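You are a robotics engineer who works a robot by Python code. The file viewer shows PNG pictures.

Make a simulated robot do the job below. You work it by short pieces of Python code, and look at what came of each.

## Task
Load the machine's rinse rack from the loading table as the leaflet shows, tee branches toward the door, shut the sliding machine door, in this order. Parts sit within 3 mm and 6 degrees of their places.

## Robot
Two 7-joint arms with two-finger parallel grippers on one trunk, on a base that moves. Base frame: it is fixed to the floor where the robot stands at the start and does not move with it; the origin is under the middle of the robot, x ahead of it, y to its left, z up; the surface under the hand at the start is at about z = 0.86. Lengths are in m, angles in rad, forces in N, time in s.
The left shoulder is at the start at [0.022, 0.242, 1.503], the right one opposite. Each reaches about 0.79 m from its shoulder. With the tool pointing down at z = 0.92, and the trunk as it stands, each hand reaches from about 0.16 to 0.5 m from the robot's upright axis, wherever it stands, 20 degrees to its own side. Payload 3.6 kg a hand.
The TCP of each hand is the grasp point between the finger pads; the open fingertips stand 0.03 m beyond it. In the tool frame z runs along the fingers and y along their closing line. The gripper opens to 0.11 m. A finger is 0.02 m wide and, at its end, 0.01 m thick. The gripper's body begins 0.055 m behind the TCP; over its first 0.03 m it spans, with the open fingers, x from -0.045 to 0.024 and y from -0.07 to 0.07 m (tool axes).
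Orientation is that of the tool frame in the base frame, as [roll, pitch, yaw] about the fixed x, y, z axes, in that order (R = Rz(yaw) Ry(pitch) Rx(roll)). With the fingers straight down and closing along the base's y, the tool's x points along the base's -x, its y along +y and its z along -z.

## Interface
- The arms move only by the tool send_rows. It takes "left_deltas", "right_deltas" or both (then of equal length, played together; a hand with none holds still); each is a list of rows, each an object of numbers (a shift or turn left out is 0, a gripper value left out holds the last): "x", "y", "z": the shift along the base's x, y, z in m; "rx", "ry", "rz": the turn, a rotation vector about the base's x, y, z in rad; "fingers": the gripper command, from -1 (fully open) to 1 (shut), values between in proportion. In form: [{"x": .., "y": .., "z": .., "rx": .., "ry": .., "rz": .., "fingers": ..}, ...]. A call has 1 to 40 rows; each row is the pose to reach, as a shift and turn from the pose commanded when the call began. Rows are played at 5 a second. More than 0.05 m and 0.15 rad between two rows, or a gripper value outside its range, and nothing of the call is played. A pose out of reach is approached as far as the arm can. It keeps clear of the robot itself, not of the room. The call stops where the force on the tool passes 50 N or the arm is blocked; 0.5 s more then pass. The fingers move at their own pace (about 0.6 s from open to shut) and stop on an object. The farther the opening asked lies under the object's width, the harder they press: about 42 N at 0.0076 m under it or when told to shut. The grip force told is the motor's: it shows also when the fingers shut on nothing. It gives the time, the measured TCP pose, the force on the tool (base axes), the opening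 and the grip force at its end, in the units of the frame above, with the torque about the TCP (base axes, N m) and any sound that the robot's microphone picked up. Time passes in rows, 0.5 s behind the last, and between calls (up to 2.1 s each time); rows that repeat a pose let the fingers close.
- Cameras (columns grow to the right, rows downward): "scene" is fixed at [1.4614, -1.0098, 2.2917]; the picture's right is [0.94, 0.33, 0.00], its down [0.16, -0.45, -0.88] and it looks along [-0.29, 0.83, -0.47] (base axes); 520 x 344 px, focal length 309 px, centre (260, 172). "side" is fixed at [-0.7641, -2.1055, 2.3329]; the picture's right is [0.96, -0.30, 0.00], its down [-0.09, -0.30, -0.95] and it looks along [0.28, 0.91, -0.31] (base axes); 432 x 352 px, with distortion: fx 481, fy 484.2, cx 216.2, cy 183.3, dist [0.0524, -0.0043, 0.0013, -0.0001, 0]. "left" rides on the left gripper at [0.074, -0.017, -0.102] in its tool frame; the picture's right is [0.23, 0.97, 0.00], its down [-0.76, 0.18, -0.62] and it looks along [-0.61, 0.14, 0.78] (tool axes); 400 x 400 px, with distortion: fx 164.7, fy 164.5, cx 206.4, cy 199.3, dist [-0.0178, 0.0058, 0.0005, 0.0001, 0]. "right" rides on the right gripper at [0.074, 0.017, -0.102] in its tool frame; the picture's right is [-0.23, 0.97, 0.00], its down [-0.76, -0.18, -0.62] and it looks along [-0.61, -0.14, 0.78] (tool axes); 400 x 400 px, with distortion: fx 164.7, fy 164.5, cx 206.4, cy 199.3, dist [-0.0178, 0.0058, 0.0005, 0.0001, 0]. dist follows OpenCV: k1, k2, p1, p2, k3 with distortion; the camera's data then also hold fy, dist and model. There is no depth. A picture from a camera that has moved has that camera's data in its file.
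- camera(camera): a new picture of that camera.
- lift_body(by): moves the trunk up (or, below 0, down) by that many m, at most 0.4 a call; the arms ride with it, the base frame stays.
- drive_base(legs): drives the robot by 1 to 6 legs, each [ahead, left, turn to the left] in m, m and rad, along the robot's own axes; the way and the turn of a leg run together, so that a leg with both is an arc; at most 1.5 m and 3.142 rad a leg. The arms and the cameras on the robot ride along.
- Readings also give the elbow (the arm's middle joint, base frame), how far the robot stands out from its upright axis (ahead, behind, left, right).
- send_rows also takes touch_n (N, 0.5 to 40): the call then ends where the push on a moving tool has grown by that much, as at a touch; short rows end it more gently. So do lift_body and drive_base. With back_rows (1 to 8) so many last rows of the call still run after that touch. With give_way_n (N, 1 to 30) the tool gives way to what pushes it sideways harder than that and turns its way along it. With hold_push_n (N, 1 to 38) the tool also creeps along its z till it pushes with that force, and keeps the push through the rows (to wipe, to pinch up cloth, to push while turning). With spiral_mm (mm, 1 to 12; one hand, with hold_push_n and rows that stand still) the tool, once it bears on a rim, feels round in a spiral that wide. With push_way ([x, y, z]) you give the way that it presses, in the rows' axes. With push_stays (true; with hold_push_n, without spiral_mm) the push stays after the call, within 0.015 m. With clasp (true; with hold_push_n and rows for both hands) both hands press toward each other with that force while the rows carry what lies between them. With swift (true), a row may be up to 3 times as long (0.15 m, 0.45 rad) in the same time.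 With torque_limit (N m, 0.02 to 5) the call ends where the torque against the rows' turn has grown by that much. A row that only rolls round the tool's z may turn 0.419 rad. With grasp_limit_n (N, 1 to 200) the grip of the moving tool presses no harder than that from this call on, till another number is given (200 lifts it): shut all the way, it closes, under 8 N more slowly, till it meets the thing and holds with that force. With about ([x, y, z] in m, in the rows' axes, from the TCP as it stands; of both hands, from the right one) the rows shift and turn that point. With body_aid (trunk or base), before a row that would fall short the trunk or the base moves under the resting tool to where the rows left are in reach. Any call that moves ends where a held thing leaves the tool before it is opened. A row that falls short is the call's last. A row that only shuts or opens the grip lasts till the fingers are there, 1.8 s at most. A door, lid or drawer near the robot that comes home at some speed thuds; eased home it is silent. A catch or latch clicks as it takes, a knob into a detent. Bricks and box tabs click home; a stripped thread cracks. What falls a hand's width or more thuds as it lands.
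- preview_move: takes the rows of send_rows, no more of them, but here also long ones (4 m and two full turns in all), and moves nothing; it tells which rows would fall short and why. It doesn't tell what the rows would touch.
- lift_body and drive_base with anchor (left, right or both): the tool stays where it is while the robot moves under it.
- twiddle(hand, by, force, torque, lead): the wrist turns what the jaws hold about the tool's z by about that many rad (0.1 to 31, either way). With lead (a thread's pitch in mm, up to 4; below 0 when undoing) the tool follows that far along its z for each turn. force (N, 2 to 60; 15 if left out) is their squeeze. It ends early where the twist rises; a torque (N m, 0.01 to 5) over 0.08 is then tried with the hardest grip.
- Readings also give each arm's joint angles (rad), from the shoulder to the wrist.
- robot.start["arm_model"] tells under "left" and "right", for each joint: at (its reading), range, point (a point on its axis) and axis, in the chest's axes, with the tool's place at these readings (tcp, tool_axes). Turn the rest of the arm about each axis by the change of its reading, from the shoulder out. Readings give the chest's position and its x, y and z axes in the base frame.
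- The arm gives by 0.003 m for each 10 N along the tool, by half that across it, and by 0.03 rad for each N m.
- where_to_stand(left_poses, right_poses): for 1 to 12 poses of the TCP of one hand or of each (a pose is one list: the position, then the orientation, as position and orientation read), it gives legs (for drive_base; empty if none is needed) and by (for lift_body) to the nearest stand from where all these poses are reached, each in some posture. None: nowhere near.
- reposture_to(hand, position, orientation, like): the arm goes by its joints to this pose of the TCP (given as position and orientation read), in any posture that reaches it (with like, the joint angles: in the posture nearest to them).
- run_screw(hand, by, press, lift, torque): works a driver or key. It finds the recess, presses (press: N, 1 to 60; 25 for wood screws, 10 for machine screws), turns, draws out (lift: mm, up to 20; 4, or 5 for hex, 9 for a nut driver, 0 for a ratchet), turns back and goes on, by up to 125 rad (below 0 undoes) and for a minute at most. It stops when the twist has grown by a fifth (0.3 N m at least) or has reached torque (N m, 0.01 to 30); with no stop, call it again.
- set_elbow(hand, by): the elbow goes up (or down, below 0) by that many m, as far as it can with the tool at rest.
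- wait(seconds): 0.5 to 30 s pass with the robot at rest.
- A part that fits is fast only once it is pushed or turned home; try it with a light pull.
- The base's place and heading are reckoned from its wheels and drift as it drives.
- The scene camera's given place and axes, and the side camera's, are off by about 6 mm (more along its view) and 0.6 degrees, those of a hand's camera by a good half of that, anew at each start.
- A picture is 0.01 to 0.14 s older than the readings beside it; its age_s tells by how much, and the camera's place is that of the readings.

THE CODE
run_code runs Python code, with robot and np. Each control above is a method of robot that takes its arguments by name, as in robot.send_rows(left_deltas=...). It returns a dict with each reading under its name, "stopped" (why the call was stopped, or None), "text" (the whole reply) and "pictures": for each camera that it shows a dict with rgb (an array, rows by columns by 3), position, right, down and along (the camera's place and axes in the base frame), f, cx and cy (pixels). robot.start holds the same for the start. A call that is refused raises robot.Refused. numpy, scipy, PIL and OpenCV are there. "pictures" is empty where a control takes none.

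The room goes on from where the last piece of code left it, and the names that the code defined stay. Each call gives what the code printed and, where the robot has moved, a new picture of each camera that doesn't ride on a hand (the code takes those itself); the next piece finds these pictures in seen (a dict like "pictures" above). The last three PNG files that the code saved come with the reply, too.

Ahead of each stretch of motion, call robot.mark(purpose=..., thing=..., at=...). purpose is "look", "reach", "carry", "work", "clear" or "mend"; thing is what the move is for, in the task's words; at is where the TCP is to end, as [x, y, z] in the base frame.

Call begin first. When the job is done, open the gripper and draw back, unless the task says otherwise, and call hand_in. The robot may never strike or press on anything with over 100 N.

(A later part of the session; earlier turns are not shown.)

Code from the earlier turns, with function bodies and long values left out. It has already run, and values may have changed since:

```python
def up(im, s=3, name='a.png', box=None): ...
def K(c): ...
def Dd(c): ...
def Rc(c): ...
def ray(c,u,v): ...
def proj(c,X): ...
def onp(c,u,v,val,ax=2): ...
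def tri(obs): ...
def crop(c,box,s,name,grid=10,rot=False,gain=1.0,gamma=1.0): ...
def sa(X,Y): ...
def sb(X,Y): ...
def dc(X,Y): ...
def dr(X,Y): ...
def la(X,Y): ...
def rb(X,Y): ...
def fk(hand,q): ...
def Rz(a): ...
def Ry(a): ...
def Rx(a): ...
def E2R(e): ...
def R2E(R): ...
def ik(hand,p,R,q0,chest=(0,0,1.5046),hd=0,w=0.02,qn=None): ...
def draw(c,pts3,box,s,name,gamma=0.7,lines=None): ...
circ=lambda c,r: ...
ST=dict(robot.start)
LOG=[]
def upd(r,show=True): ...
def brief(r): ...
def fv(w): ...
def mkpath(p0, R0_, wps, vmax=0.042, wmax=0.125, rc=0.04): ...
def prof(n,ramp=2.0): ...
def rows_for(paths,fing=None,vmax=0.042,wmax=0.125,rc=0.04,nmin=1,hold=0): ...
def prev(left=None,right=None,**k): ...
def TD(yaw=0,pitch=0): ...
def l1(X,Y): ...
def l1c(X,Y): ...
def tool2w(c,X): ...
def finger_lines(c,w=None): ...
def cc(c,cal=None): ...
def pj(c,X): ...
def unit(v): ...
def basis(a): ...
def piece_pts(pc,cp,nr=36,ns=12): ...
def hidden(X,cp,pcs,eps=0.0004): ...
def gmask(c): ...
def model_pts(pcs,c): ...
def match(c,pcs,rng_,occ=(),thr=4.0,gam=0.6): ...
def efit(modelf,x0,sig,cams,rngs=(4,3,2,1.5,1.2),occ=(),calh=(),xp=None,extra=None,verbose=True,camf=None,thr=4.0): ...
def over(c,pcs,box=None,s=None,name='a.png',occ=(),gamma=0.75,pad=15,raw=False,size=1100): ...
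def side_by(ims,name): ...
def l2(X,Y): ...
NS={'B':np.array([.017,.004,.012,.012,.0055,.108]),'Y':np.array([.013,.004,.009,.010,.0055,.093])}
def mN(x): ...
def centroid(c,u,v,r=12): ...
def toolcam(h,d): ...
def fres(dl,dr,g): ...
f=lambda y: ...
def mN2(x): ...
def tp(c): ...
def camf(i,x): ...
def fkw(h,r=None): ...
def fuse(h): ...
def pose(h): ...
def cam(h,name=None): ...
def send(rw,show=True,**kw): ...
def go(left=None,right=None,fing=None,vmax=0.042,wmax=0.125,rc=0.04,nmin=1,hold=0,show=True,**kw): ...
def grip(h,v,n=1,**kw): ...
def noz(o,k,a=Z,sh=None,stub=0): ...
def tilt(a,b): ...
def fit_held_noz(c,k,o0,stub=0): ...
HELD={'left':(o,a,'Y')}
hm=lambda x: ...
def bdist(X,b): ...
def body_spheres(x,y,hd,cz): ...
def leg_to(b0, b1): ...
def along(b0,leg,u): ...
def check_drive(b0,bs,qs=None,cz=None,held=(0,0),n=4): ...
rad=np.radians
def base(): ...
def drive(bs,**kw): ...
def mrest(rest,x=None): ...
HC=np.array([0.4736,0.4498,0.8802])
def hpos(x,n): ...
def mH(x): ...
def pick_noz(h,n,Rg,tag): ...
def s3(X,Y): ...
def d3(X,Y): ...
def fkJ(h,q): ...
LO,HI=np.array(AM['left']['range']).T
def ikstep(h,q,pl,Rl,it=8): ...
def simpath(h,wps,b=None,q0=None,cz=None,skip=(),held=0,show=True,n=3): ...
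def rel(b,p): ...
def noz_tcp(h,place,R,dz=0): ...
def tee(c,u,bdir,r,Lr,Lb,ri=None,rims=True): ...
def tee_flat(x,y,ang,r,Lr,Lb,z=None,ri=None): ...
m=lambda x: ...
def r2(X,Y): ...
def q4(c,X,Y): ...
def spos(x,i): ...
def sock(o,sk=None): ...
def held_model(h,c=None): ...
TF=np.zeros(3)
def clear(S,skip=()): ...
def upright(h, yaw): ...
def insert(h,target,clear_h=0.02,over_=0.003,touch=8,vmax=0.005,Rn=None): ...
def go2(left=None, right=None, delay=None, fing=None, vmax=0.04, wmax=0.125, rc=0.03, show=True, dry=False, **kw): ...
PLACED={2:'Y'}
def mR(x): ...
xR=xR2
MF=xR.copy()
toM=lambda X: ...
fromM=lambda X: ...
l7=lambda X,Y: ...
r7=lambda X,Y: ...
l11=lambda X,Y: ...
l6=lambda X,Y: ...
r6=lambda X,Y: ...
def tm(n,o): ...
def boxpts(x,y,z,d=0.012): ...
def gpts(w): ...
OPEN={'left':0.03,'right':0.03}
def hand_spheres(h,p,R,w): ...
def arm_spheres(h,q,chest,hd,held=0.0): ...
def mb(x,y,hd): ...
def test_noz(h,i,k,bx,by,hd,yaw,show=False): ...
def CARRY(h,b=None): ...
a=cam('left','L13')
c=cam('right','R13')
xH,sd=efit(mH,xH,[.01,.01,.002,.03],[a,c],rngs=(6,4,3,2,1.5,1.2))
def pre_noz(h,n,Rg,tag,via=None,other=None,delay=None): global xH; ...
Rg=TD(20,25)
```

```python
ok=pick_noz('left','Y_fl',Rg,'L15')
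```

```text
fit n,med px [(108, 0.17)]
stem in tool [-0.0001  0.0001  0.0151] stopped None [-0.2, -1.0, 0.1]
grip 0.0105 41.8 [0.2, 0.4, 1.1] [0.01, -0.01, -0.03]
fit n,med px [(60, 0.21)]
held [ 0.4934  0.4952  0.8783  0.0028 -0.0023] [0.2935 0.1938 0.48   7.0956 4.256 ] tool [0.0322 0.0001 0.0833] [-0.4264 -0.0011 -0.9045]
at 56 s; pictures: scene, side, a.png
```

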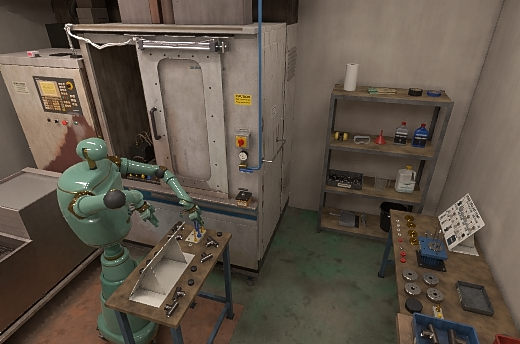

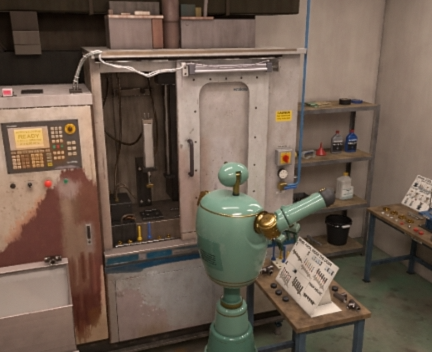

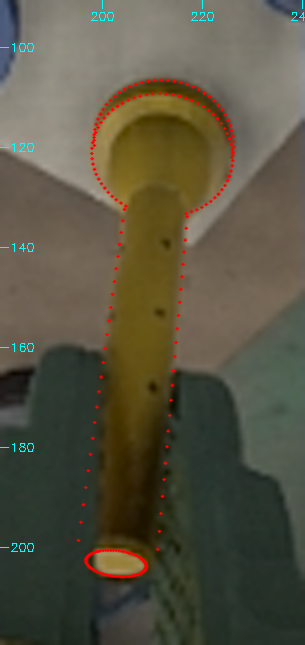

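```python
p,R=pose('left'); wl=[(p+[0,0,0.155],R),CARRY('left')]
Rg=TD(43,25); pg=hpos(xH,'Y_fr')+[0,0,NS['Y'][5]-0.018]-0.014*Rg[:,2]; via=[((0.42,0.33,1.15),TD(40,25))]
simpath('left',wl,skip=('holder','table'),held=.1)
go2(wl,via+[(pg+[0,0,.075],Rg)],delay={'right':6},dry=True,vmax=0.038,rc=0.025)
prev(right=via+[(pg+[0,0,.075],Rg),(pg,Rg)])
pre_noz('right','Y_fr',Rg,'R14',via=via,other=wl,delay={'right':6})
```

```text
left q [ 1.7   1.11 -1.89  2.43 -2.59  1.56 -2.17] err 0.0 lim 0.08 elb [-0.01  0.67  1.4 ] [(0.067, 'upper', 'handle', 1.0), (0.117, 'upper', 'door', 1.0), (0.129, 'body', 'leaf6', 0.07)]
17 rows; arm gap (np.float64(0.121), 14) every row is in reach
12 rows: every row is in reach
right q [ 1.36 -0.12 -2.2   0.96 -2.09  0.81 -2.25] err 0.0 lim 0.12 elb [0.39 0.1  1.3 ] [(0.012, 'body', 'leaf7', 0.88)]
t 59.8 stopped: None base [0.0313, 0.134, 0.425] chest z 1.3865 out [0.558, 0.314, 0.574, 0.304]
  left [0.2586 0.5021 1.1709] [ 3.142  0.438 -2.711] F [0.4, -0.7, -0.4] open 0.0105 42.0 q [ 1.71  1.11 -1.88  2.46 -2.61  1.59 -2.15] elb [-0.01  0.68  1.39]
  right [0.4908 0.3921 1.043 ] [ 3.14   0.431 -2.395] F [-0.5, -0.2, 0.0] open 0.0299 0.0 q [ 1.58 -0.04 -2.17  1.22 -2.08  0.91 -2.19] elb [0.42 0.09 1.36]
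  >> left joints allow a turn about the tool's z of: [1.222, -5.411] | right joints allow a turn about the tool's z of: [5.585, -0.873]
fit n,med px [(372, 0.37)]
[0.4678 0.4433 0.8806 0.0266] [0.4942 0.394  0.8806]
at 60 s; pictures: scene, side, a.png
```

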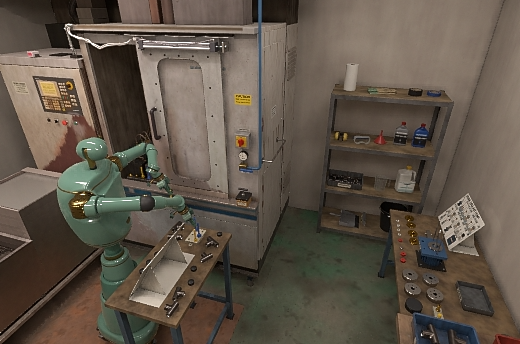

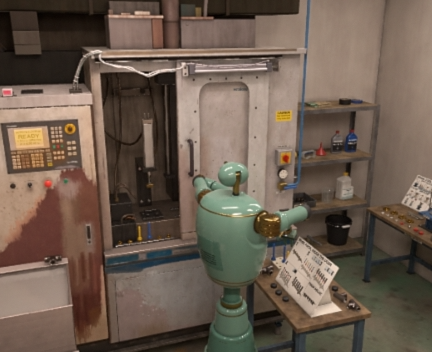

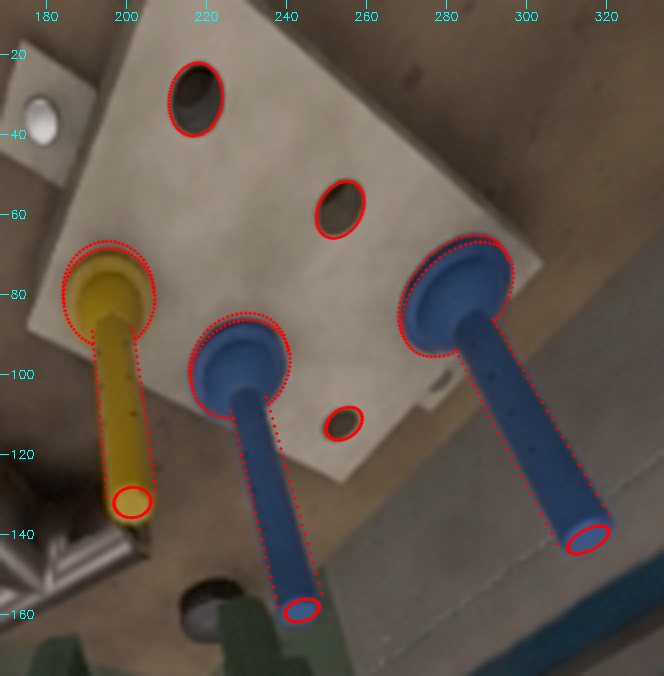

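```python
ok=pick_noz('right','Y_fr',Rg,'R15')
if ok:
    p,R=pose('right'); wr=[(p+[0,0,0.05],R),(p+[-0.085,-0.045,0.14],R),CARRY('right')]
    q,_,_=simpath('right',wr,skip=('holder','table'),held=.1)
    M2=mb(0.17,-0.605,90); print(M2)
    check_drive(base(),[M2],{'left':ST['left_joint angles'],'right':q},held=(.1,.1),n=6)
```

```text
fit n,med px [(104, 0.21)]
stem in tool [-0.0029  0.0006  0.0158] stopped None [0.8, -0.3, 0.2]
grip 0.0109 41.5 [1.3, 0.1, -0.4] [0.05, 0.03, -0.03]
fit n,med px [(60, 0.14)]
held [ 0.4967  0.395   0.8798 -0.003  -0.0008] [0.2807 0.2223 0.4893 6.0839 6.0147] tool [ 0.0294 -0.      0.0841] [-0.4231 -0.0011 -0.9061]
right q [ 2.14  0.56 -2.25  2.43 -2.33  1.2  -1.69] err 0.0 lim 0.09 elb [ 0.43 -0.11  1.52] [(0.008, 'body', 'leaf7', 0.07)]
[-0.3016  0.3631  1.5934]
[(0.047, 'R', 'held', 'leaf6', np.float64(0.0)), (0.056, 'L', 'upper', 'handle', np.float64(0.08)), (0.06, 'L', 'upper', 'btn', np.float64(0.75)), (0.064, 'L', 'upper', 'cab', np.float64(0.67)), (0.085, 'B', 'chest', 'table', np.float64(0.0)), (0.085, 'L', 'upper', 'door', np.float64(0.17))]
at 62 s; pictures: scene, side, a.png
```

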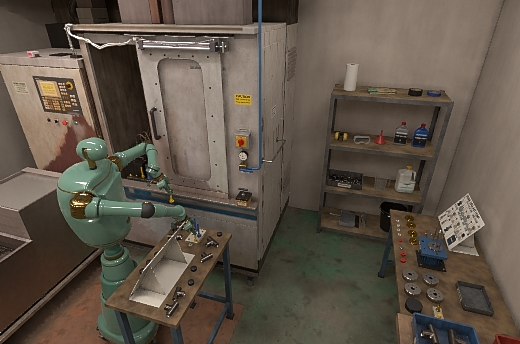

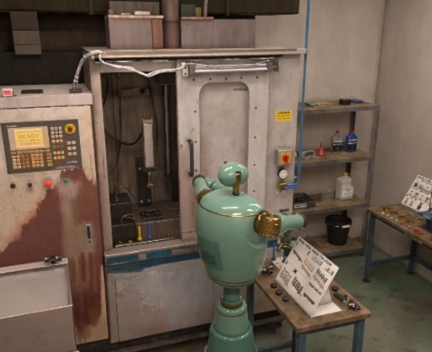

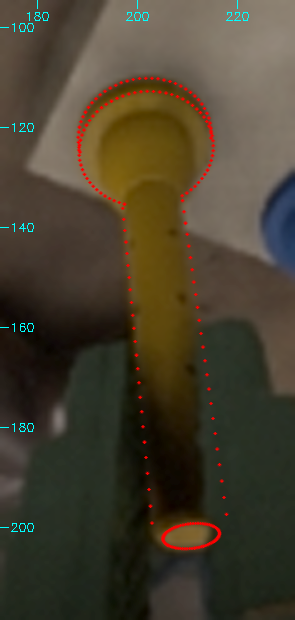

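```python
robot.mark(purpose='carry',thing='yellow nozzles',at=list(CARRY('right')[0]))
go(right=wr,vmax=0.036,rc=0.025)
assert not ST['stopped']
robot.mark(purpose='carry',thing='yellow nozzles to the rinse rack',at=list(CARRY('left',M2)[0]))
drive([M2])
def find_rack(tag,hs=('left','right'),rngs=(6,4,3,2,1.5,1.2),sig=(.012,.012,.002,.03),x0=None):
    global xR,MF
    cs=[cam(h,tag+h[0]) for h in hs]; occ=held_model('left')+held_model('right')
    xR,sd=efit(mR,xR if x0 is None else x0,sig,cs,rngs=rngs,occ=occ); print('rack',xR,'moved',(xR-MF)*1000); MF=xR.copy()
    side_by([over(c,mR(xR),name=None,size=1500//len(cs),occ=occ,gamma=.6) for c in cs],'a.png')
find_rack('M2')
```

```text
t 65.2 stopped: None base [0.0313, 0.134, 0.425] chest z 1.3863 out [0.385, 0.314, 0.575, 0.466]
  left [0.2585 0.5023 1.1708] [ 3.142  0.438 -2.711] F [-0.5, -0.2, -0.7] open 0.0105 41.9 q [ 1.72  1.11 -1.88  2.46 -2.61  1.59 -2.15] elb [-0.01  0.68  1.39]
  right [0.3992 0.1582 1.1912] [-3.14   0.436 -2.543] F [-0.3, 0.0, 0.3] open 0.0109 41.7 q [ 2.16  0.58 -2.24  2.45 -2.36  1.23 -1.69] elb [ 0.44 -0.11  1.51]
  >> right joints allow a turn about the tool's z of: [5.411, -1.745]
t 68.7 stopped: None base [-0.3017, 0.3518, 1.594] chest z 1.3858 out [0.385, 0.302, 0.574, 0.467]
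  left [-0.5433  0.7146  1.173 ] [ 3.141  0.439 -1.544] F [-0.4, -0.8, 0.0] open 0.0105 42.0 q [ 1.71  1.11 -1.88  2.46 -2.61  1.59 -2.15] elb [-0.81  0.54  1.39]
  right [-0.1735  0.7083  1.1912] [ 3.141  0.438 -1.373] F [0.0, 1.4, -1.4] open 0.0109 42.3 q [ 2.16  0.58 -2.24  2.45 -2.36  1.23 -1.69] elb [0.09 0.64 1.51]
  >> cut short: leg 1
fit n,med px [(784, 0.32), (490, 0.39)]
rack [-0.4885  0.9577  0.9263  0.0211] moved [-3.1767 -6.4049 -0.0925 -1.5008]
at 69 s; pictures: scene, side, a.png
```

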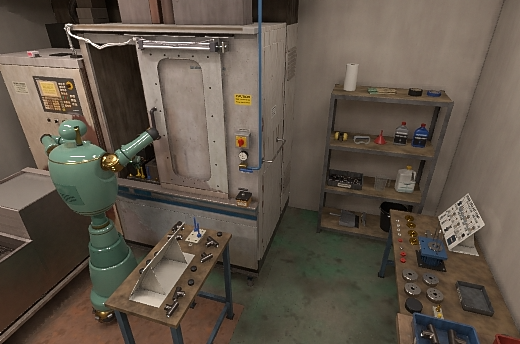

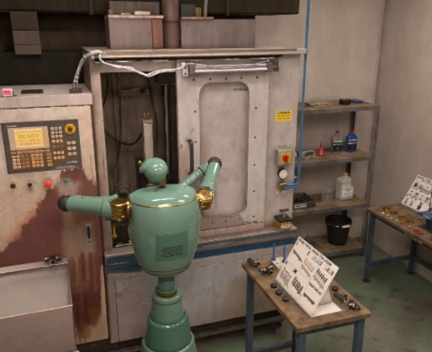

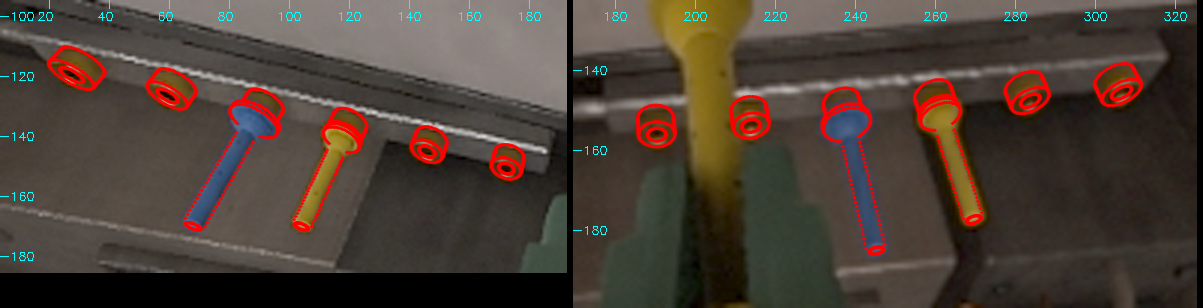

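```python
print(ST['chest axes'],ST['chest position'],ST.get('cut short'))
TILT=0.027
def RB(hd): return Rz(hd)@Ry(TILT)
def arm_spheres(h,q,chest,hd,held=0.0):
    a,b,pts=fk(h,q); Rb=RB(hd); pts=pts@Rb.T+chest; p=Rb@a+chest; S=hand_spheres(h,p,Rb@b,OPEN[h])
    for t in np.linspace(0,1,7): S.append((*(pts[1]+(pts[3]-pts[1])*t),.06,'upper'))
    for t in np.linspace(0,1,9): S.append((*(pts[3]+(pts[5]-pts[3])*t),.048,'fore'))
    if held: S.append((*(p-[0,0,held]),.017,'held'))
    return S
def chest_of(b,cz=None): return np.array([b[0]+.005*np.cos(b[2]),b[1]+.005*np.sin(b[2]),cz or ST['chest position'][2]])
def simpath(h,wps,b=None,q0=None,cz=None,skip=(),held=0,show=True,n=3):
    b=base() if b is None else b; q=np.array(ST[h+'_joint angles'] if q0 is None else q0)
    ch=chest_of(b,cz); Rb=RB(b[2]); a,R,_=fk(h,q); f,tot=mkpath(ch+Rb@a,Rb@R,wps,rc=0.025); best={}; em=0; lim=9
    for u in np.linspace(0,1,int(tot*1.5)+3)[1:]:
        p,R=f(u); q,e,er=ikstep(h,q,Rb.T@(p-ch),Rb.T@R); em=max(em,e,er*.1); lim=min(lim,(HI-q).min(),(q-LO).min())
        for d,k,w in clear(arm_spheres(h,q,ch,b[2],held),skip)[:4]:
            if k[:4] not in best or d<best[k[:4]][0]: best[k[:4]]=(d,w,k,round(float(u),2))
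    o=sorted(best.values())
    if show: print(h,'q',q.round(2),'err',round(em,4),'lim',round(lim,2),'elb',(ch+Rb@fk(h,q)[2][3]).round(2),o[:n])
    return q,em,o
print(chest_of(base())+RB(base()[2])@fk('left',ST['left_joint angles'])[0],ST['left_position'])
def over_socket(h,i,yaw,tag,other=None,delay=None,side=0.0,run=True):
    Rr=upright(h,yaw+np.degrees(MF[3])); t=noz_tcp(h,spos(xR,i),Rr); k=HELD[h][2]
    w=[(t+[side,-0.15,0.12],Rr),(t+[side*.5,-0.03,0.085],Rr),(t+[0,0,0.052 if k=='B' else 0.048],Rr)]
    simpath(h,w+[(t,Rr)],n=5); prev(**{h:w+[(t-[0,0,.008],Rr)]})
    kw={h:w}
    if other: kw['left' if h=='right' else 'right']=other; go2(**kw,delay=delay,vmax=0.036,dry=True)
    if not run: return
    robot.mark(purpose='carry',thing=('blue' if k=='B' else 'yellow')+' nozzle',at=list(t))
    go2(**kw,delay=delay,vmax=0.036)
    find_rack(tag,(h,),rngs=(3,2,1.5,1.2),sig=(.004,.004,.003,.02))
    p,R=pose(h); print('offset mm',(p+R@HELD[h][0]-spos(xR,i))*1000)
over_socket('left',1,105,'N2',side=0.02,run=False)
```

```text
[[-0.0205, 0.9994, -0.0289], [-0.9998, -0.0205, 0.0005], [-0.0001, 0.0289, 0.9996]] [-0.2983, 0.3671, 1.3858] leg 1
[-0.5482  0.7038  1.1689] [-0.5433, 0.7146, 1.173]
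left q [ 1.29  0.16 -1.72  0.95 -2.5   1.26 -2.21] err 0.0 lim 0.11 elb [-0.57  0.67  1.29] [(0.018, 'fing', 'blk1', 0.94), (0.021, 'body', 'hose', 1.0), (0.048, 'upper', 'btn', 0.44), (0.05, 'fing', 'blk3', 0.94), (0.05, 'fore', 'cab', 0.75)]
12 rows: every row is in reach
at 69 s; pictures: scene, side
```

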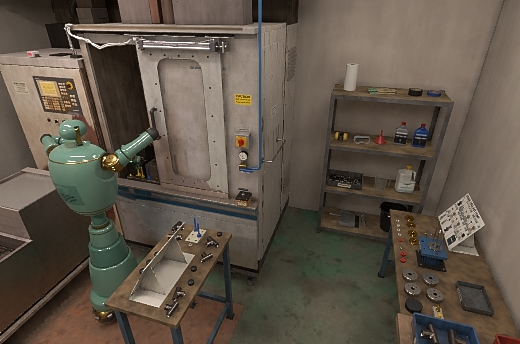

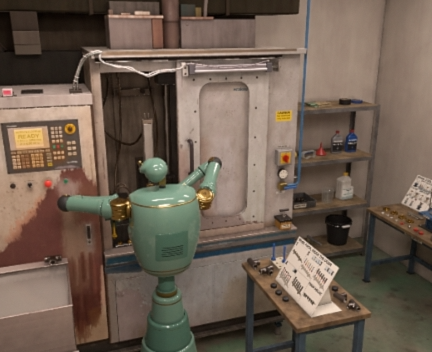

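```python
def base():
    c=ST['chest position']; ax=ST['chest axes'][0]; hd=np.arctan2(ax[1],ax[0]); return np.array([c[0]-.005*np.cos(hd),c[1]-.005*np.sin(hd),hd])
print([ (l['robot x, y, heading'],l['chest position'][:2]) for l in LOG if l.get('clock') in(15.7,26.3,48.0,51.5,65.2)])
over_socket('left',1,105,'N2',side=0.02)
```

```text
[([0.0108, 0.151, 0.565], [0.0187, 0.1524]), ([-0.3203, 0.3454, 1.591], [-0.3192, 0.3566]), ([-0.32, 0.3454, 1.591], [-0.3217, 0.3581]), ([0.0314, 0.1338, 0.425], [0.0345, 0.1396]), ([0.0313, 0.134, 0.425], [0.0357, 0.1403])]
left q [ 1.3   0.21 -1.73  1.04 -2.53  1.28 -2.17] err 0.0 lim 0.1 elb [-0.58  0.68  1.29] [(0.018, 'fing', 'blk1', 0.94), (0.021, 'body', 'hose', 1.0), (0.04, 'upper', 'btn', 0.44), (0.041, 'fore', 'cab', 0.81), (0.045, 'fore', 'jambL', 0.88)]
12 rows: every row is in reach
t 71.6 stopped: None base [-0.3015, 0.3518, 1.594] chest z 1.3886 out [0.625, 0.302, 0.362, 0.467]
  left [-0.4176  0.9541  1.0645] [-3.136  0.441 -1.289] F [0.0, 0.0, -0.4] open 0.0105 41.9 q [ 1.39  0.25 -1.74  1.14 -2.5   1.36 -2.18] elb [-0.59  0.68  1.32]
  right [-0.1731  0.7088  1.192 ] [ 3.141  0.438 -1.373] F [0.9, 0.2, -0.5] open 0.0109 42.4 q [ 2.15  0.58 -2.24  2.45 -2.36  1.23 -1.69] elb [0.09 0.64 1.52]
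  >> left joints allow a turn about the tool's z of: [1.047, -5.411]
fit n,med px [(426, 0.3)]
rack [-0.4894  0.9581  0.9253  0.015 ] moved [-0.9717  0.3962 -1.0687 -6.1111]
offset mm [ 1.5406  0.4539 49.3457]
at 72 s; pictures: scene, side, a.png
```

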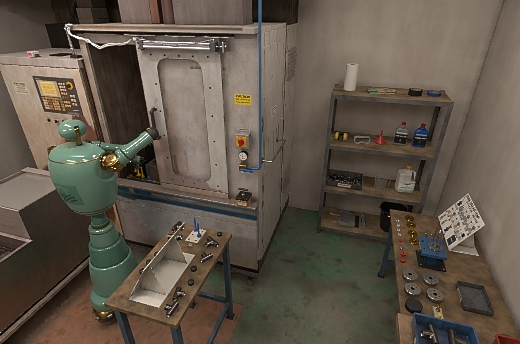

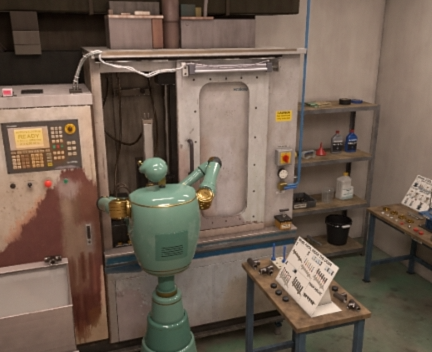

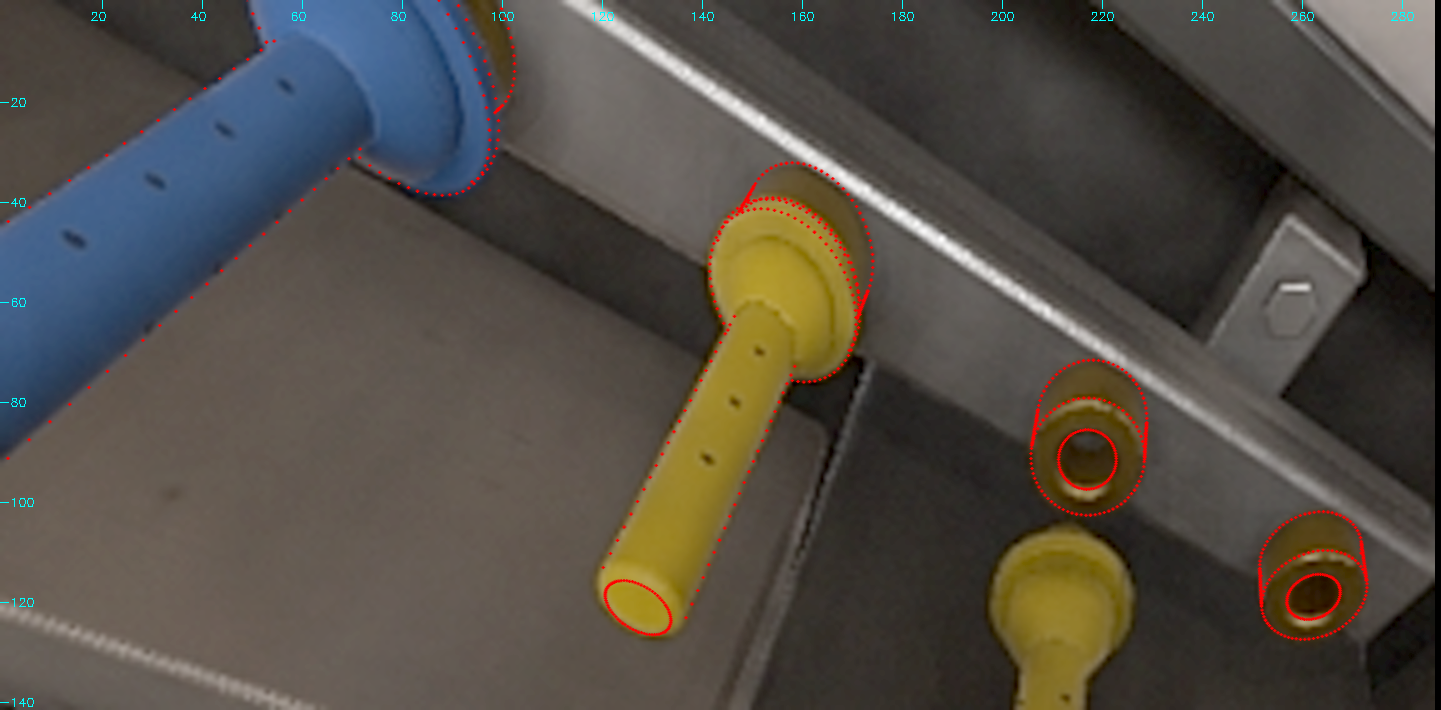

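```python
r=insert('left',spos(xR,1),clear_h=0.023,over_=0.006,touch=10)
c=cam('left','N2b'); crop(c,(100,60,400,260),5,'a.png',grid=20,gamma=.55)
```

```text
part offset mm [ 1.5406  0.4539 49.3457] axis [-0.0035 -0.0025  1.    ]
t 74.9 stopped: stopped in row 14 (left hand): the force on the tool changed by as much as was asked; the commanded pose now lies on the row's line, as far along as the tool got base [-0.3014, 0.3518, 1.592] chest z 1.3885 out [0.624, 0.302, 0.35, 0.468]
  left [-0.4187  0.9531  1.0193] [-3.139  0.441 -1.291] F [1.1, -0.5, -2.9] open 0.0105 42.2 q [ 1.31  0.21 -1.75  1.04 -2.51  1.26 -2.16] elb [-0.58  0.68  1.29]
  right [-0.1738  0.7096  1.1944] [ 3.141  0.438 -1.373] F [-0.4, -0.4, -0.5] open 0.0109 42.2 q [ 2.16  0.58 -2.24  2.45 -2.35  1.23 -1.7 ] elb [0.09 0.63 1.51]
  >> left joints allow a turn about the tool's z of: [1.047, -5.411] | heard: snap | stopped in row 14 (left hand): the force on the tool changed by as much as was asked; the commanded pose now lies on the row's line, as far along as the tool got
after mm [0.4633 0.0993 4.418 ] [-0.12, 0.02, -0.06]
at 75 s; pictures: scene, side, a.png
```

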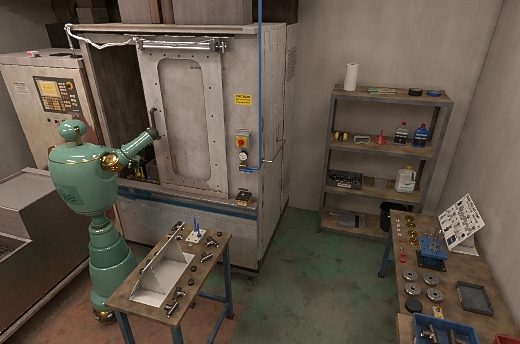

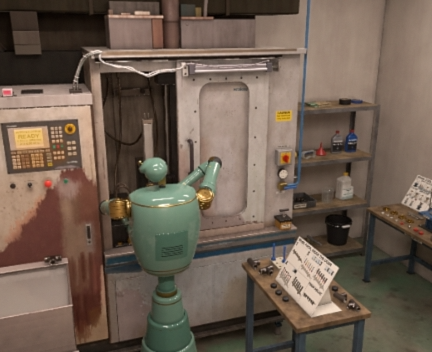

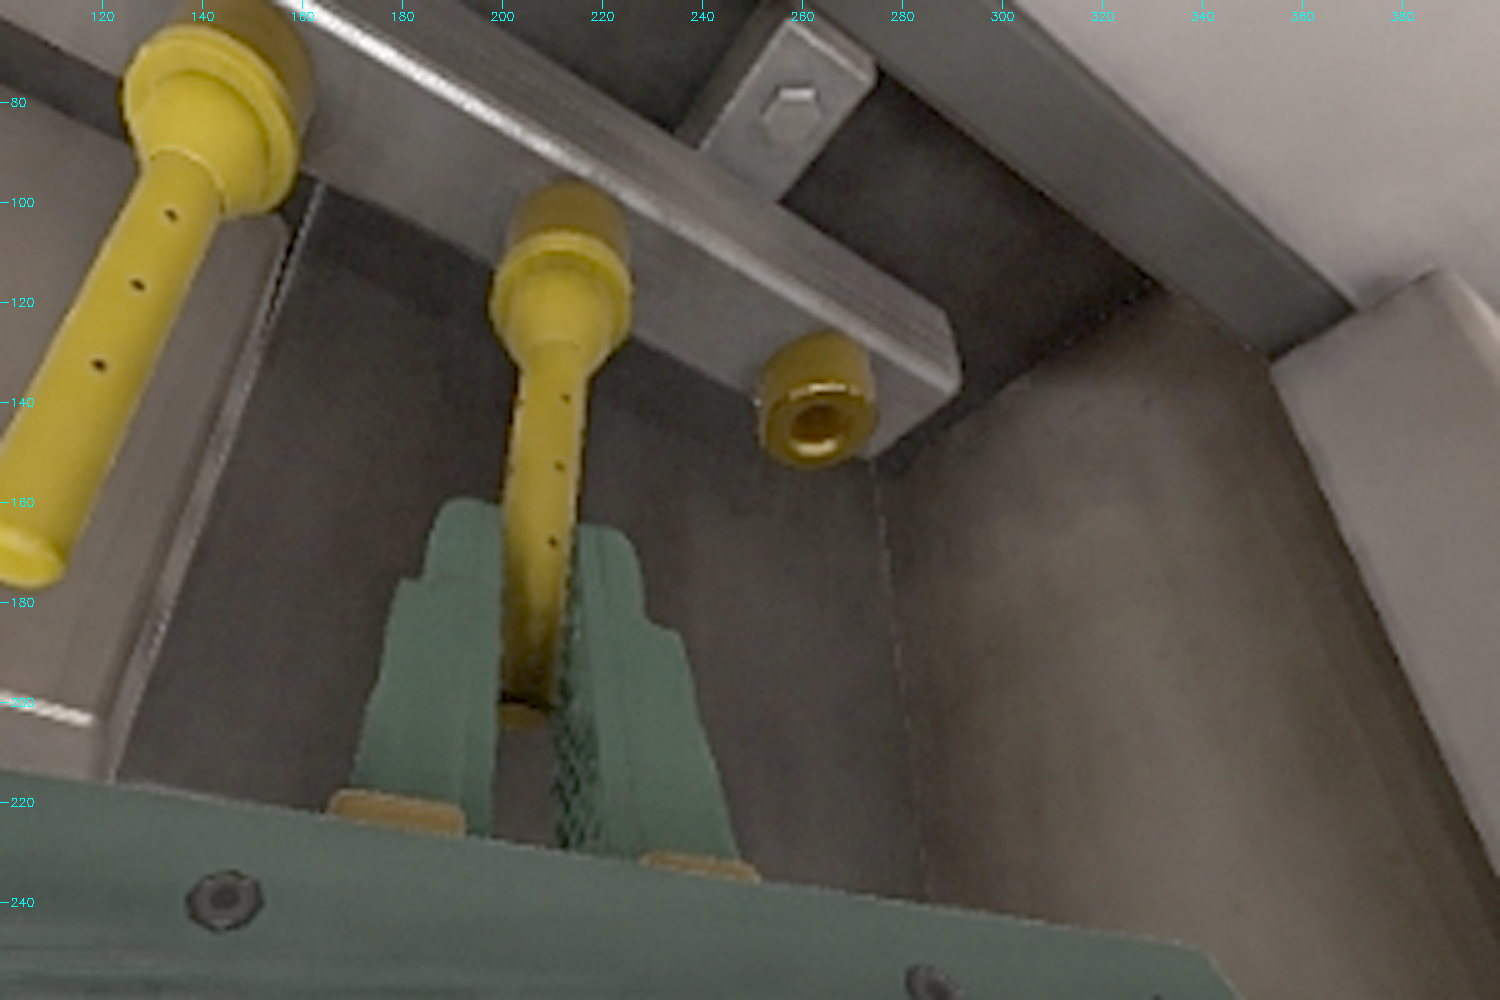

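```python
def let_go_noz(h,i):
    k=HELD[h][2]; robot.mark(purpose='clear',thing=('blue' if k=='B' else 'yellow')+' nozzle',at=list(CARRY(h)[0]))
    grip(h,fv(0.03),show=False); HELD[h]=None; PLACED[i]=k
let_go_noz('left',1)
p,R=pose('left'); wl=[(p+[0,0,0.06],R),(p+[0.0,-0.17,0.13],R),CARRY('left')]
simpath('left',wl,n=5)
over_socket('right',4,72,'N5',other=wl,delay={'right':3},side=-0.03)
```

```text
left q [ 1.73  1.11 -1.9   2.45 -2.6   1.56 -2.16] err 0.0 lim 0.06 elb [-0.81  0.54  1.4 ] [(0.017, 'fing', 'blk1', 0.07), (0.023, 'fing', 'hose', 0.07), (0.04, 'fore', 'cab', 0.2), (0.041, 'upper', 'btn', 0.53), (0.043, 'fore', 'jambL', 0.13)]
right q [ 1.48  0.06 -2.17  0.98 -2.11  1.06 -1.93] err 0.0 lim 0.14 elb [-0.07  0.7   1.33] [(0.028, 'upper', 'handle', 0.73), (0.032, 'fore', 'door', 0.87), (0.036, 'fing', 'blk3', 0.93), (0.05, 'fing', 'plate', 0.93), (0.153, 'fing', 'sill', 0.53)]
12 rows: every row is in reach
14 rows; arm gap (np.float64(0.029), 7) every row is in reach
t 78.8 stopped: None base [-0.3014, 0.3518, 1.594] chest z 1.3861 out [0.621, 0.302, 0.575, 0.328]
  left [-0.5438  0.7168  1.1724] [-3.136  0.437 -1.543] F [-0.2, -1.1, -0.4] open 0.0295 0.1 q [ 1.75  1.1  -1.92  2.46 -2.6   1.55 -2.14] elb [-0.81  0.54  1.4 ]
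  right [-0.2212  0.9531  1.0624] [ 3.141  0.438 -1.87 ] F [0.3, -0.1, -0.5] open 0.0109 41.5 q [ 1.6   0.1  -2.17  1.1  -2.09  1.13 -1.93] elb [-0.06  0.7   1.37]
  >> left joints allow a turn about the tool's z of: [1.222, -5.411] | right joints allow a turn about the tool's z of: [5.236, -1.047]
fit n,med px [(413, 0.34)]
rack [-0.488   0.9575  0.9261  0.0177] moved [ 1.4294 -0.5708  0.7984  2.7034]
offset mm [-2.1786  0.0484 47.5168]
at 79 s; pictures: scene, side, a.png
```

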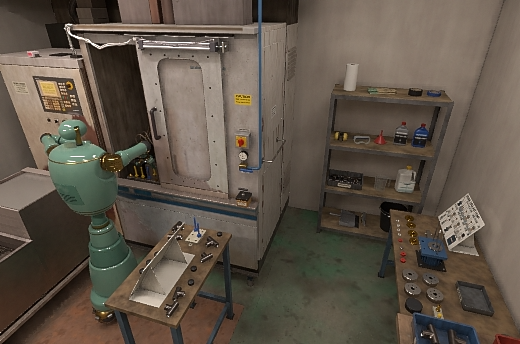

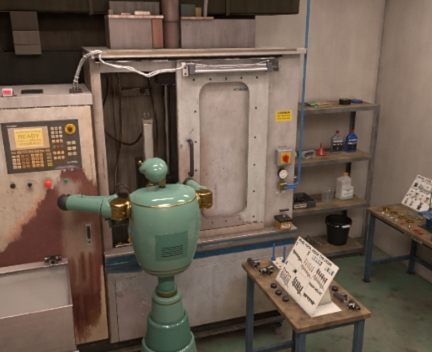

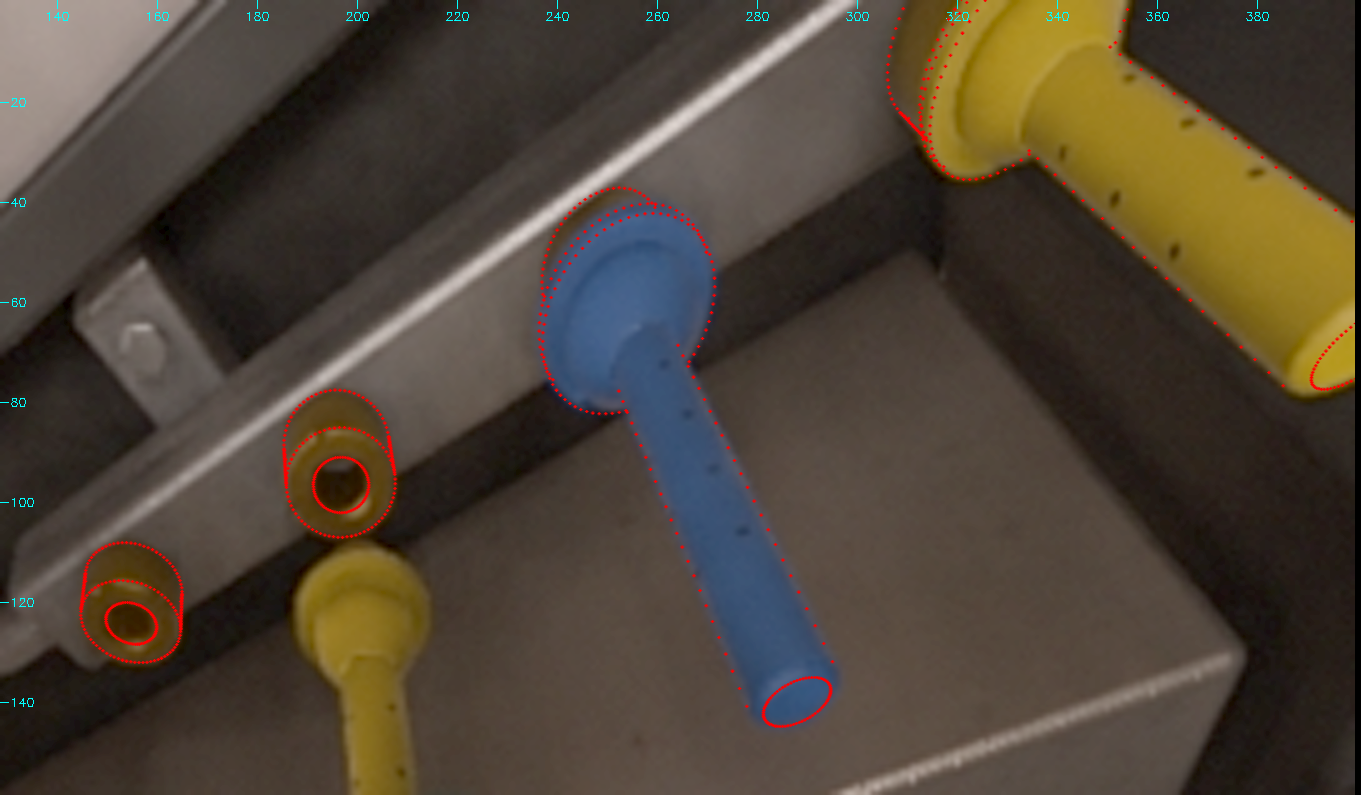

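```python
r=insert('right',spos(xR,4),clear_h=0.023,over_=0.006,touch=10)
c=cam('right','N5b'); crop(c,(60,60,340,240),5,'a.png',grid=20,gamma=.55)
```

```text
part offset mm [-2.1786  0.0484 47.5168] axis [ 0.001  -0.0023  1.    ]
t 81.9 stopped: stopped in row 13 (right hand): the force on the tool changed by as much as was asked; the commanded pose now lies on the row's line, as far along as the tool got base [-0.3015, 0.3518, 1.594] chest z 1.3861 out [0.62, 0.302, 0.575, 0.319]
  left [-0.5454  0.7174  1.174 ] [-3.136  0.437 -1.541] F [0.7, -0.9, 0.6] open 0.0295 0.0 q [ 1.76  1.1  -1.92  2.46 -2.59  1.56 -2.14] elb [-0.81  0.54  1.4 ]
  right [-0.2197  0.9528  1.0184] [ 3.139  0.441 -1.868] F [-3.1, 2.0, -3.3] open 0.0109 42.0 q [ 1.5   0.07 -2.18  1.01 -2.11  1.06 -1.91] elb [-0.07  0.7   1.34]
  >> right joints allow a turn about the tool's z of: [5.236, -1.047] | heard: snap | stopped in row 13 (right hand): the force on the tool changed by as much as was asked; the commanded pose now lies on the row's line, as far along as the tool got
after mm [-1.0898  0.3022  4.079 ] [0.07, -0.03, 0.02]
at 82 s; pictures: scene, side, a.png
```

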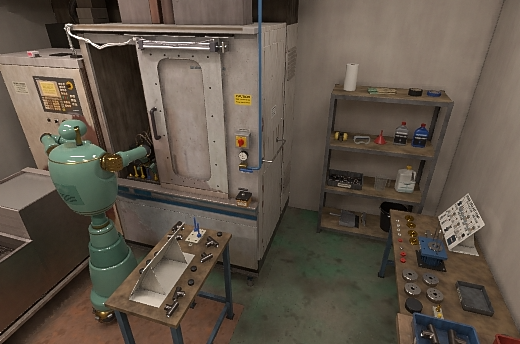

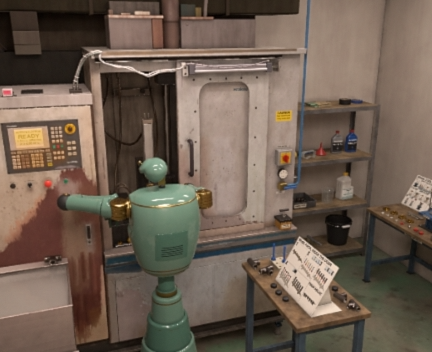

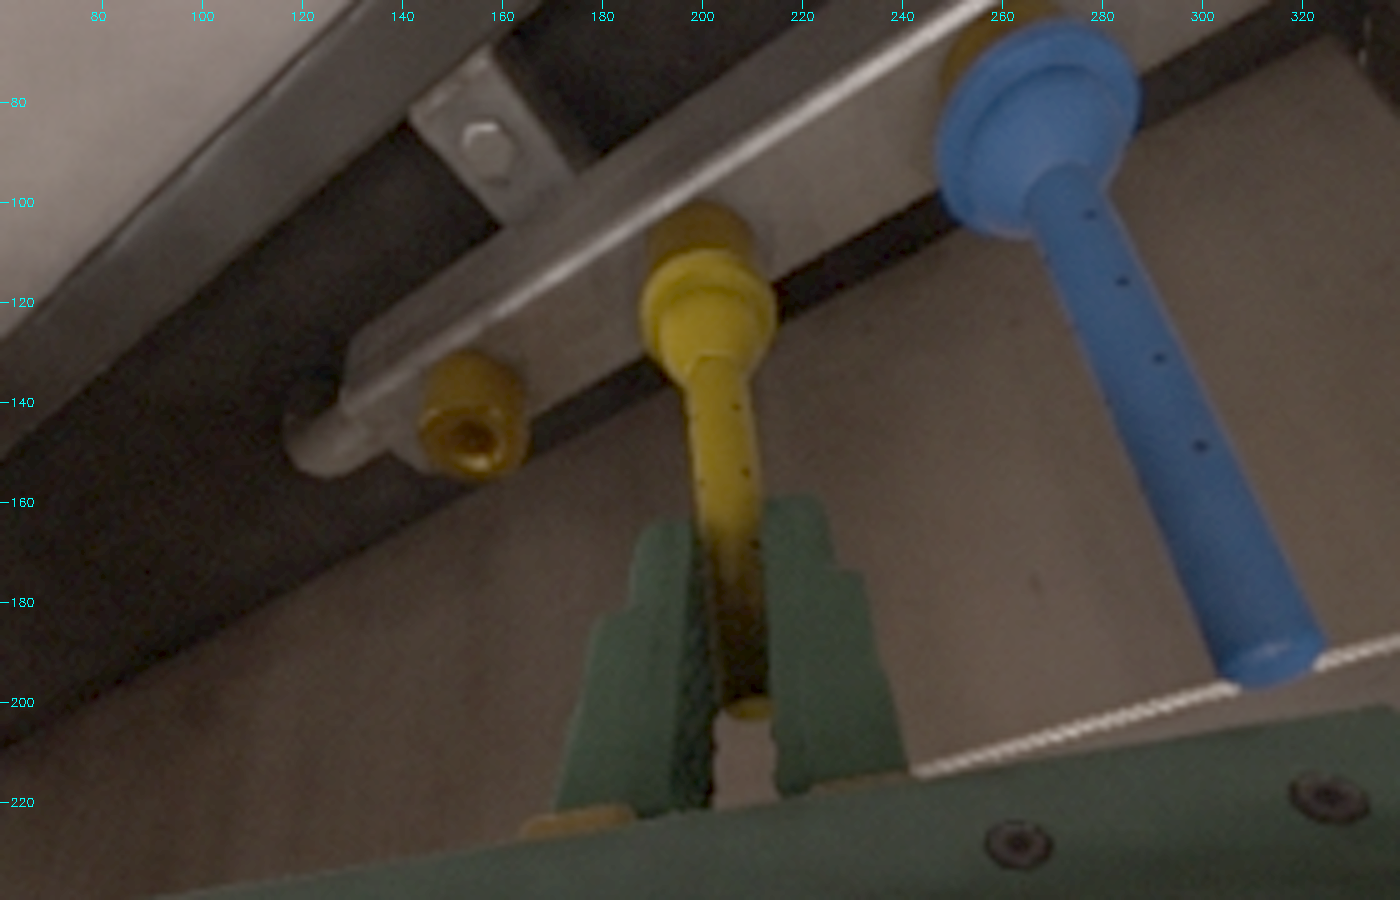

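```python
let_go_noz('right',4)
p,R=pose('right'); wr=[(p+[0,0,0.06],R),(p+[-0.01,-0.17,0.135],R),CARRY('right')]
q,em,o=simpath('right',wr,n=4)
go(right=wr,vmax=0.036,rc=0.03); assert not ST['stopped']
cam('right','R20');cam('left','L20')
B5=(0.03,0.135,rad(30)); check_drive(base(),[B5],n=5)
robot.mark(purpose='reach',thing='blue nozzle',at=[0.437,0.492,0.985])
drive([B5])
a=cam('left','L21'); c=cam('right','R21')
xH,sd=efit(mH,xH,[.01,.01,.002,.03],[a,c],rngs=(6,4,3,2,1.5,1.2)); print(xH,sd*1000)
side_by([over(a,mH(xH),name=None,size=750,pad=25),over(c,mH(xH),name=None,size=750,pad=25)],'a.png')
```

```text
right q [ 2.17  0.56 -2.24  2.44 -2.34  1.22 -1.68] err 0.0 lim 0.07 elb [0.08 0.64 1.52] [(0.027, 'upper', 'handle', 0.19), (0.028, 'fore', 'door', 0.12), (0.035, 'fing', 'blk3', 0.06), (0.049, 'fing', 'plate', 0.06)]
t 85.5 stopped: None base [-0.3015, 0.3518, 1.594] chest z 1.3872 out [0.387, 0.302, 0.575, 0.461]
  left [-0.5449  0.7173  1.174 ] [-3.136  0.437 -1.543] F [-0.3, -0.1, -0.1] open 0.0295 0.1 q [ 1.76  1.1  -1.92  2.46 -2.59  1.56 -2.14] elb [-0.81  0.54  1.4 ]
  right [-0.1758  0.71    1.1916] [-3.14   0.434 -1.379] F [0.7, -0.1, 0.1] open 0.0297 0.0 q [ 2.17  0.56 -2.25  2.44 -2.34  1.21 -1.68] elb [0.08 0.64 1.52]
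  >> right joints allow a turn about the tool's z of: [5.411, -1.745]
[(0.067, 'L', 'upper', 'btn', np.float64(0.25)), (0.07, 'L', 'upper', 'handle', np.float64(1.0)), (0.074, 'L', 'body', 'cab', np.float64(0.0)), (0.08, 'R', 'fing', 'leaf8', np.float64(1.0)), (0.087, 'B', 'chest', 'table', np.float64(1.0))]
t 89.0 stopped: None base [0.0311, 0.1346, 0.552] chest z 1.3869 out [0.387, 0.318, 0.574, 0.462]
  left [0.218  0.5287 1.1727] [-3.14   0.437 -2.583] F [0.5, -0.1, 0.2] open 0.0295 0.1 q [ 1.76  1.1  -1.92  2.46 -2.59  1.56 -2.14] elb [-0.07  0.67  1.4 ]
  right [0.3993 0.2079 1.191 ] [-3.141  0.431 -2.421] F [0.5, 0.4, -0.5] open 0.0297 0.1 q [ 2.17  0.55 -2.25  2.44 -2.34  1.21 -1.67] elb [ 0.47 -0.05  1.52]
fit n,med px [(339, 0.29), (360, 0.36)]
[0.4668 0.4359 0.8774 0.0186] [0.1436 0.0909 0.1764 2.143 ]
at 89 s; pictures: scene, side, a.png
```

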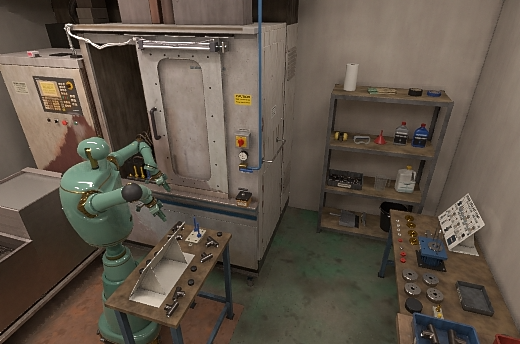

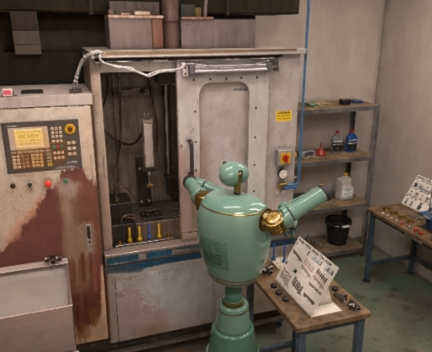

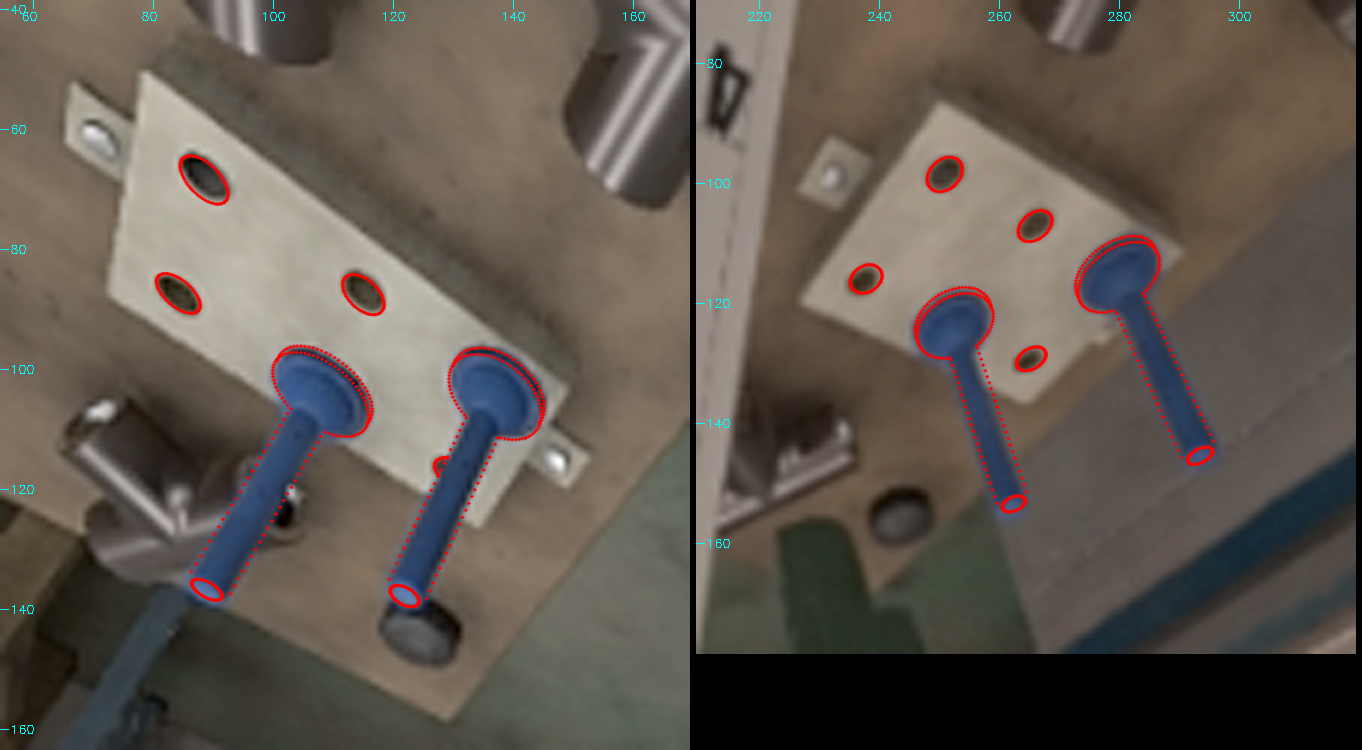

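```python
def setTF(xh,dth=0.0):
    global TF
    TF=np.r_[(xh[:3]-Rz(dth)@HC)[:2],dth]
setTF(xH,-0.005)
Rg=TD(22,25)
pre_noz('left','B_nl',Rg,'L22')
ok=pick_noz('left','B_nl',Rg,'L23')
```

```text
left q [ 1.29  0.35 -1.87  1.4  -2.56  1.09 -2.21] err 0.0 lim 0.12 elb [0.13 0.57 1.28] [(0.064, 'upper', 'handle', 0.08), (0.112, 'upper', 'door', 0.08), (0.139, 'body', 'leaf5', 1.0)]
t 91.2 stopped: None base [0.031, 0.1348, 0.553] chest z 1.387 out [0.552, 0.318, 0.41, 0.461]
  left [0.4347 0.4849 1.0461] [-3.142  0.44  -2.758] F [0.3, 0.3, 0.0] open 0.0295 0.1 q [ 1.42  0.4  -1.86  1.54 -2.51  1.19 -2.24] elb [0.13 0.59 1.32]
  right [0.3994 0.2092 1.1924] [-3.139  0.431 -2.421] F [0.6, -0.3, 0.7] open 0.0297 0.0 q [ 2.17  0.56 -2.25  2.44 -2.33  1.21 -1.68] elb [ 0.47 -0.05  1.52]
  >> left joints allow a turn about the tool's z of: [1.222, -5.585]
fit n,med px [(333, 0.37)]
[0.4672 0.4345 0.8789 0.0099] [0.4417 0.4843 0.8789]
fit n,med px [(110, 0.19)]
stem in tool [ 0.002  -0.0003  0.0132] stopped None [-0.1, 0.0, -1.3]
grip 0.0108 42.5 [0.1, 0.7, -1.4] [-0.02, -0.01, -0.02]
fit n,med px [(63, 0.14)]
held [0.4402 0.4849 0.8792 0.0046 0.0033] [0.2549 0.1742 0.4927 6.0895 3.7899] tool [ 0.0403 -0.0001  0.0977] [-0.4222  0.0009 -0.9065]
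at 93 s; pictures: scene, side, a.png
```

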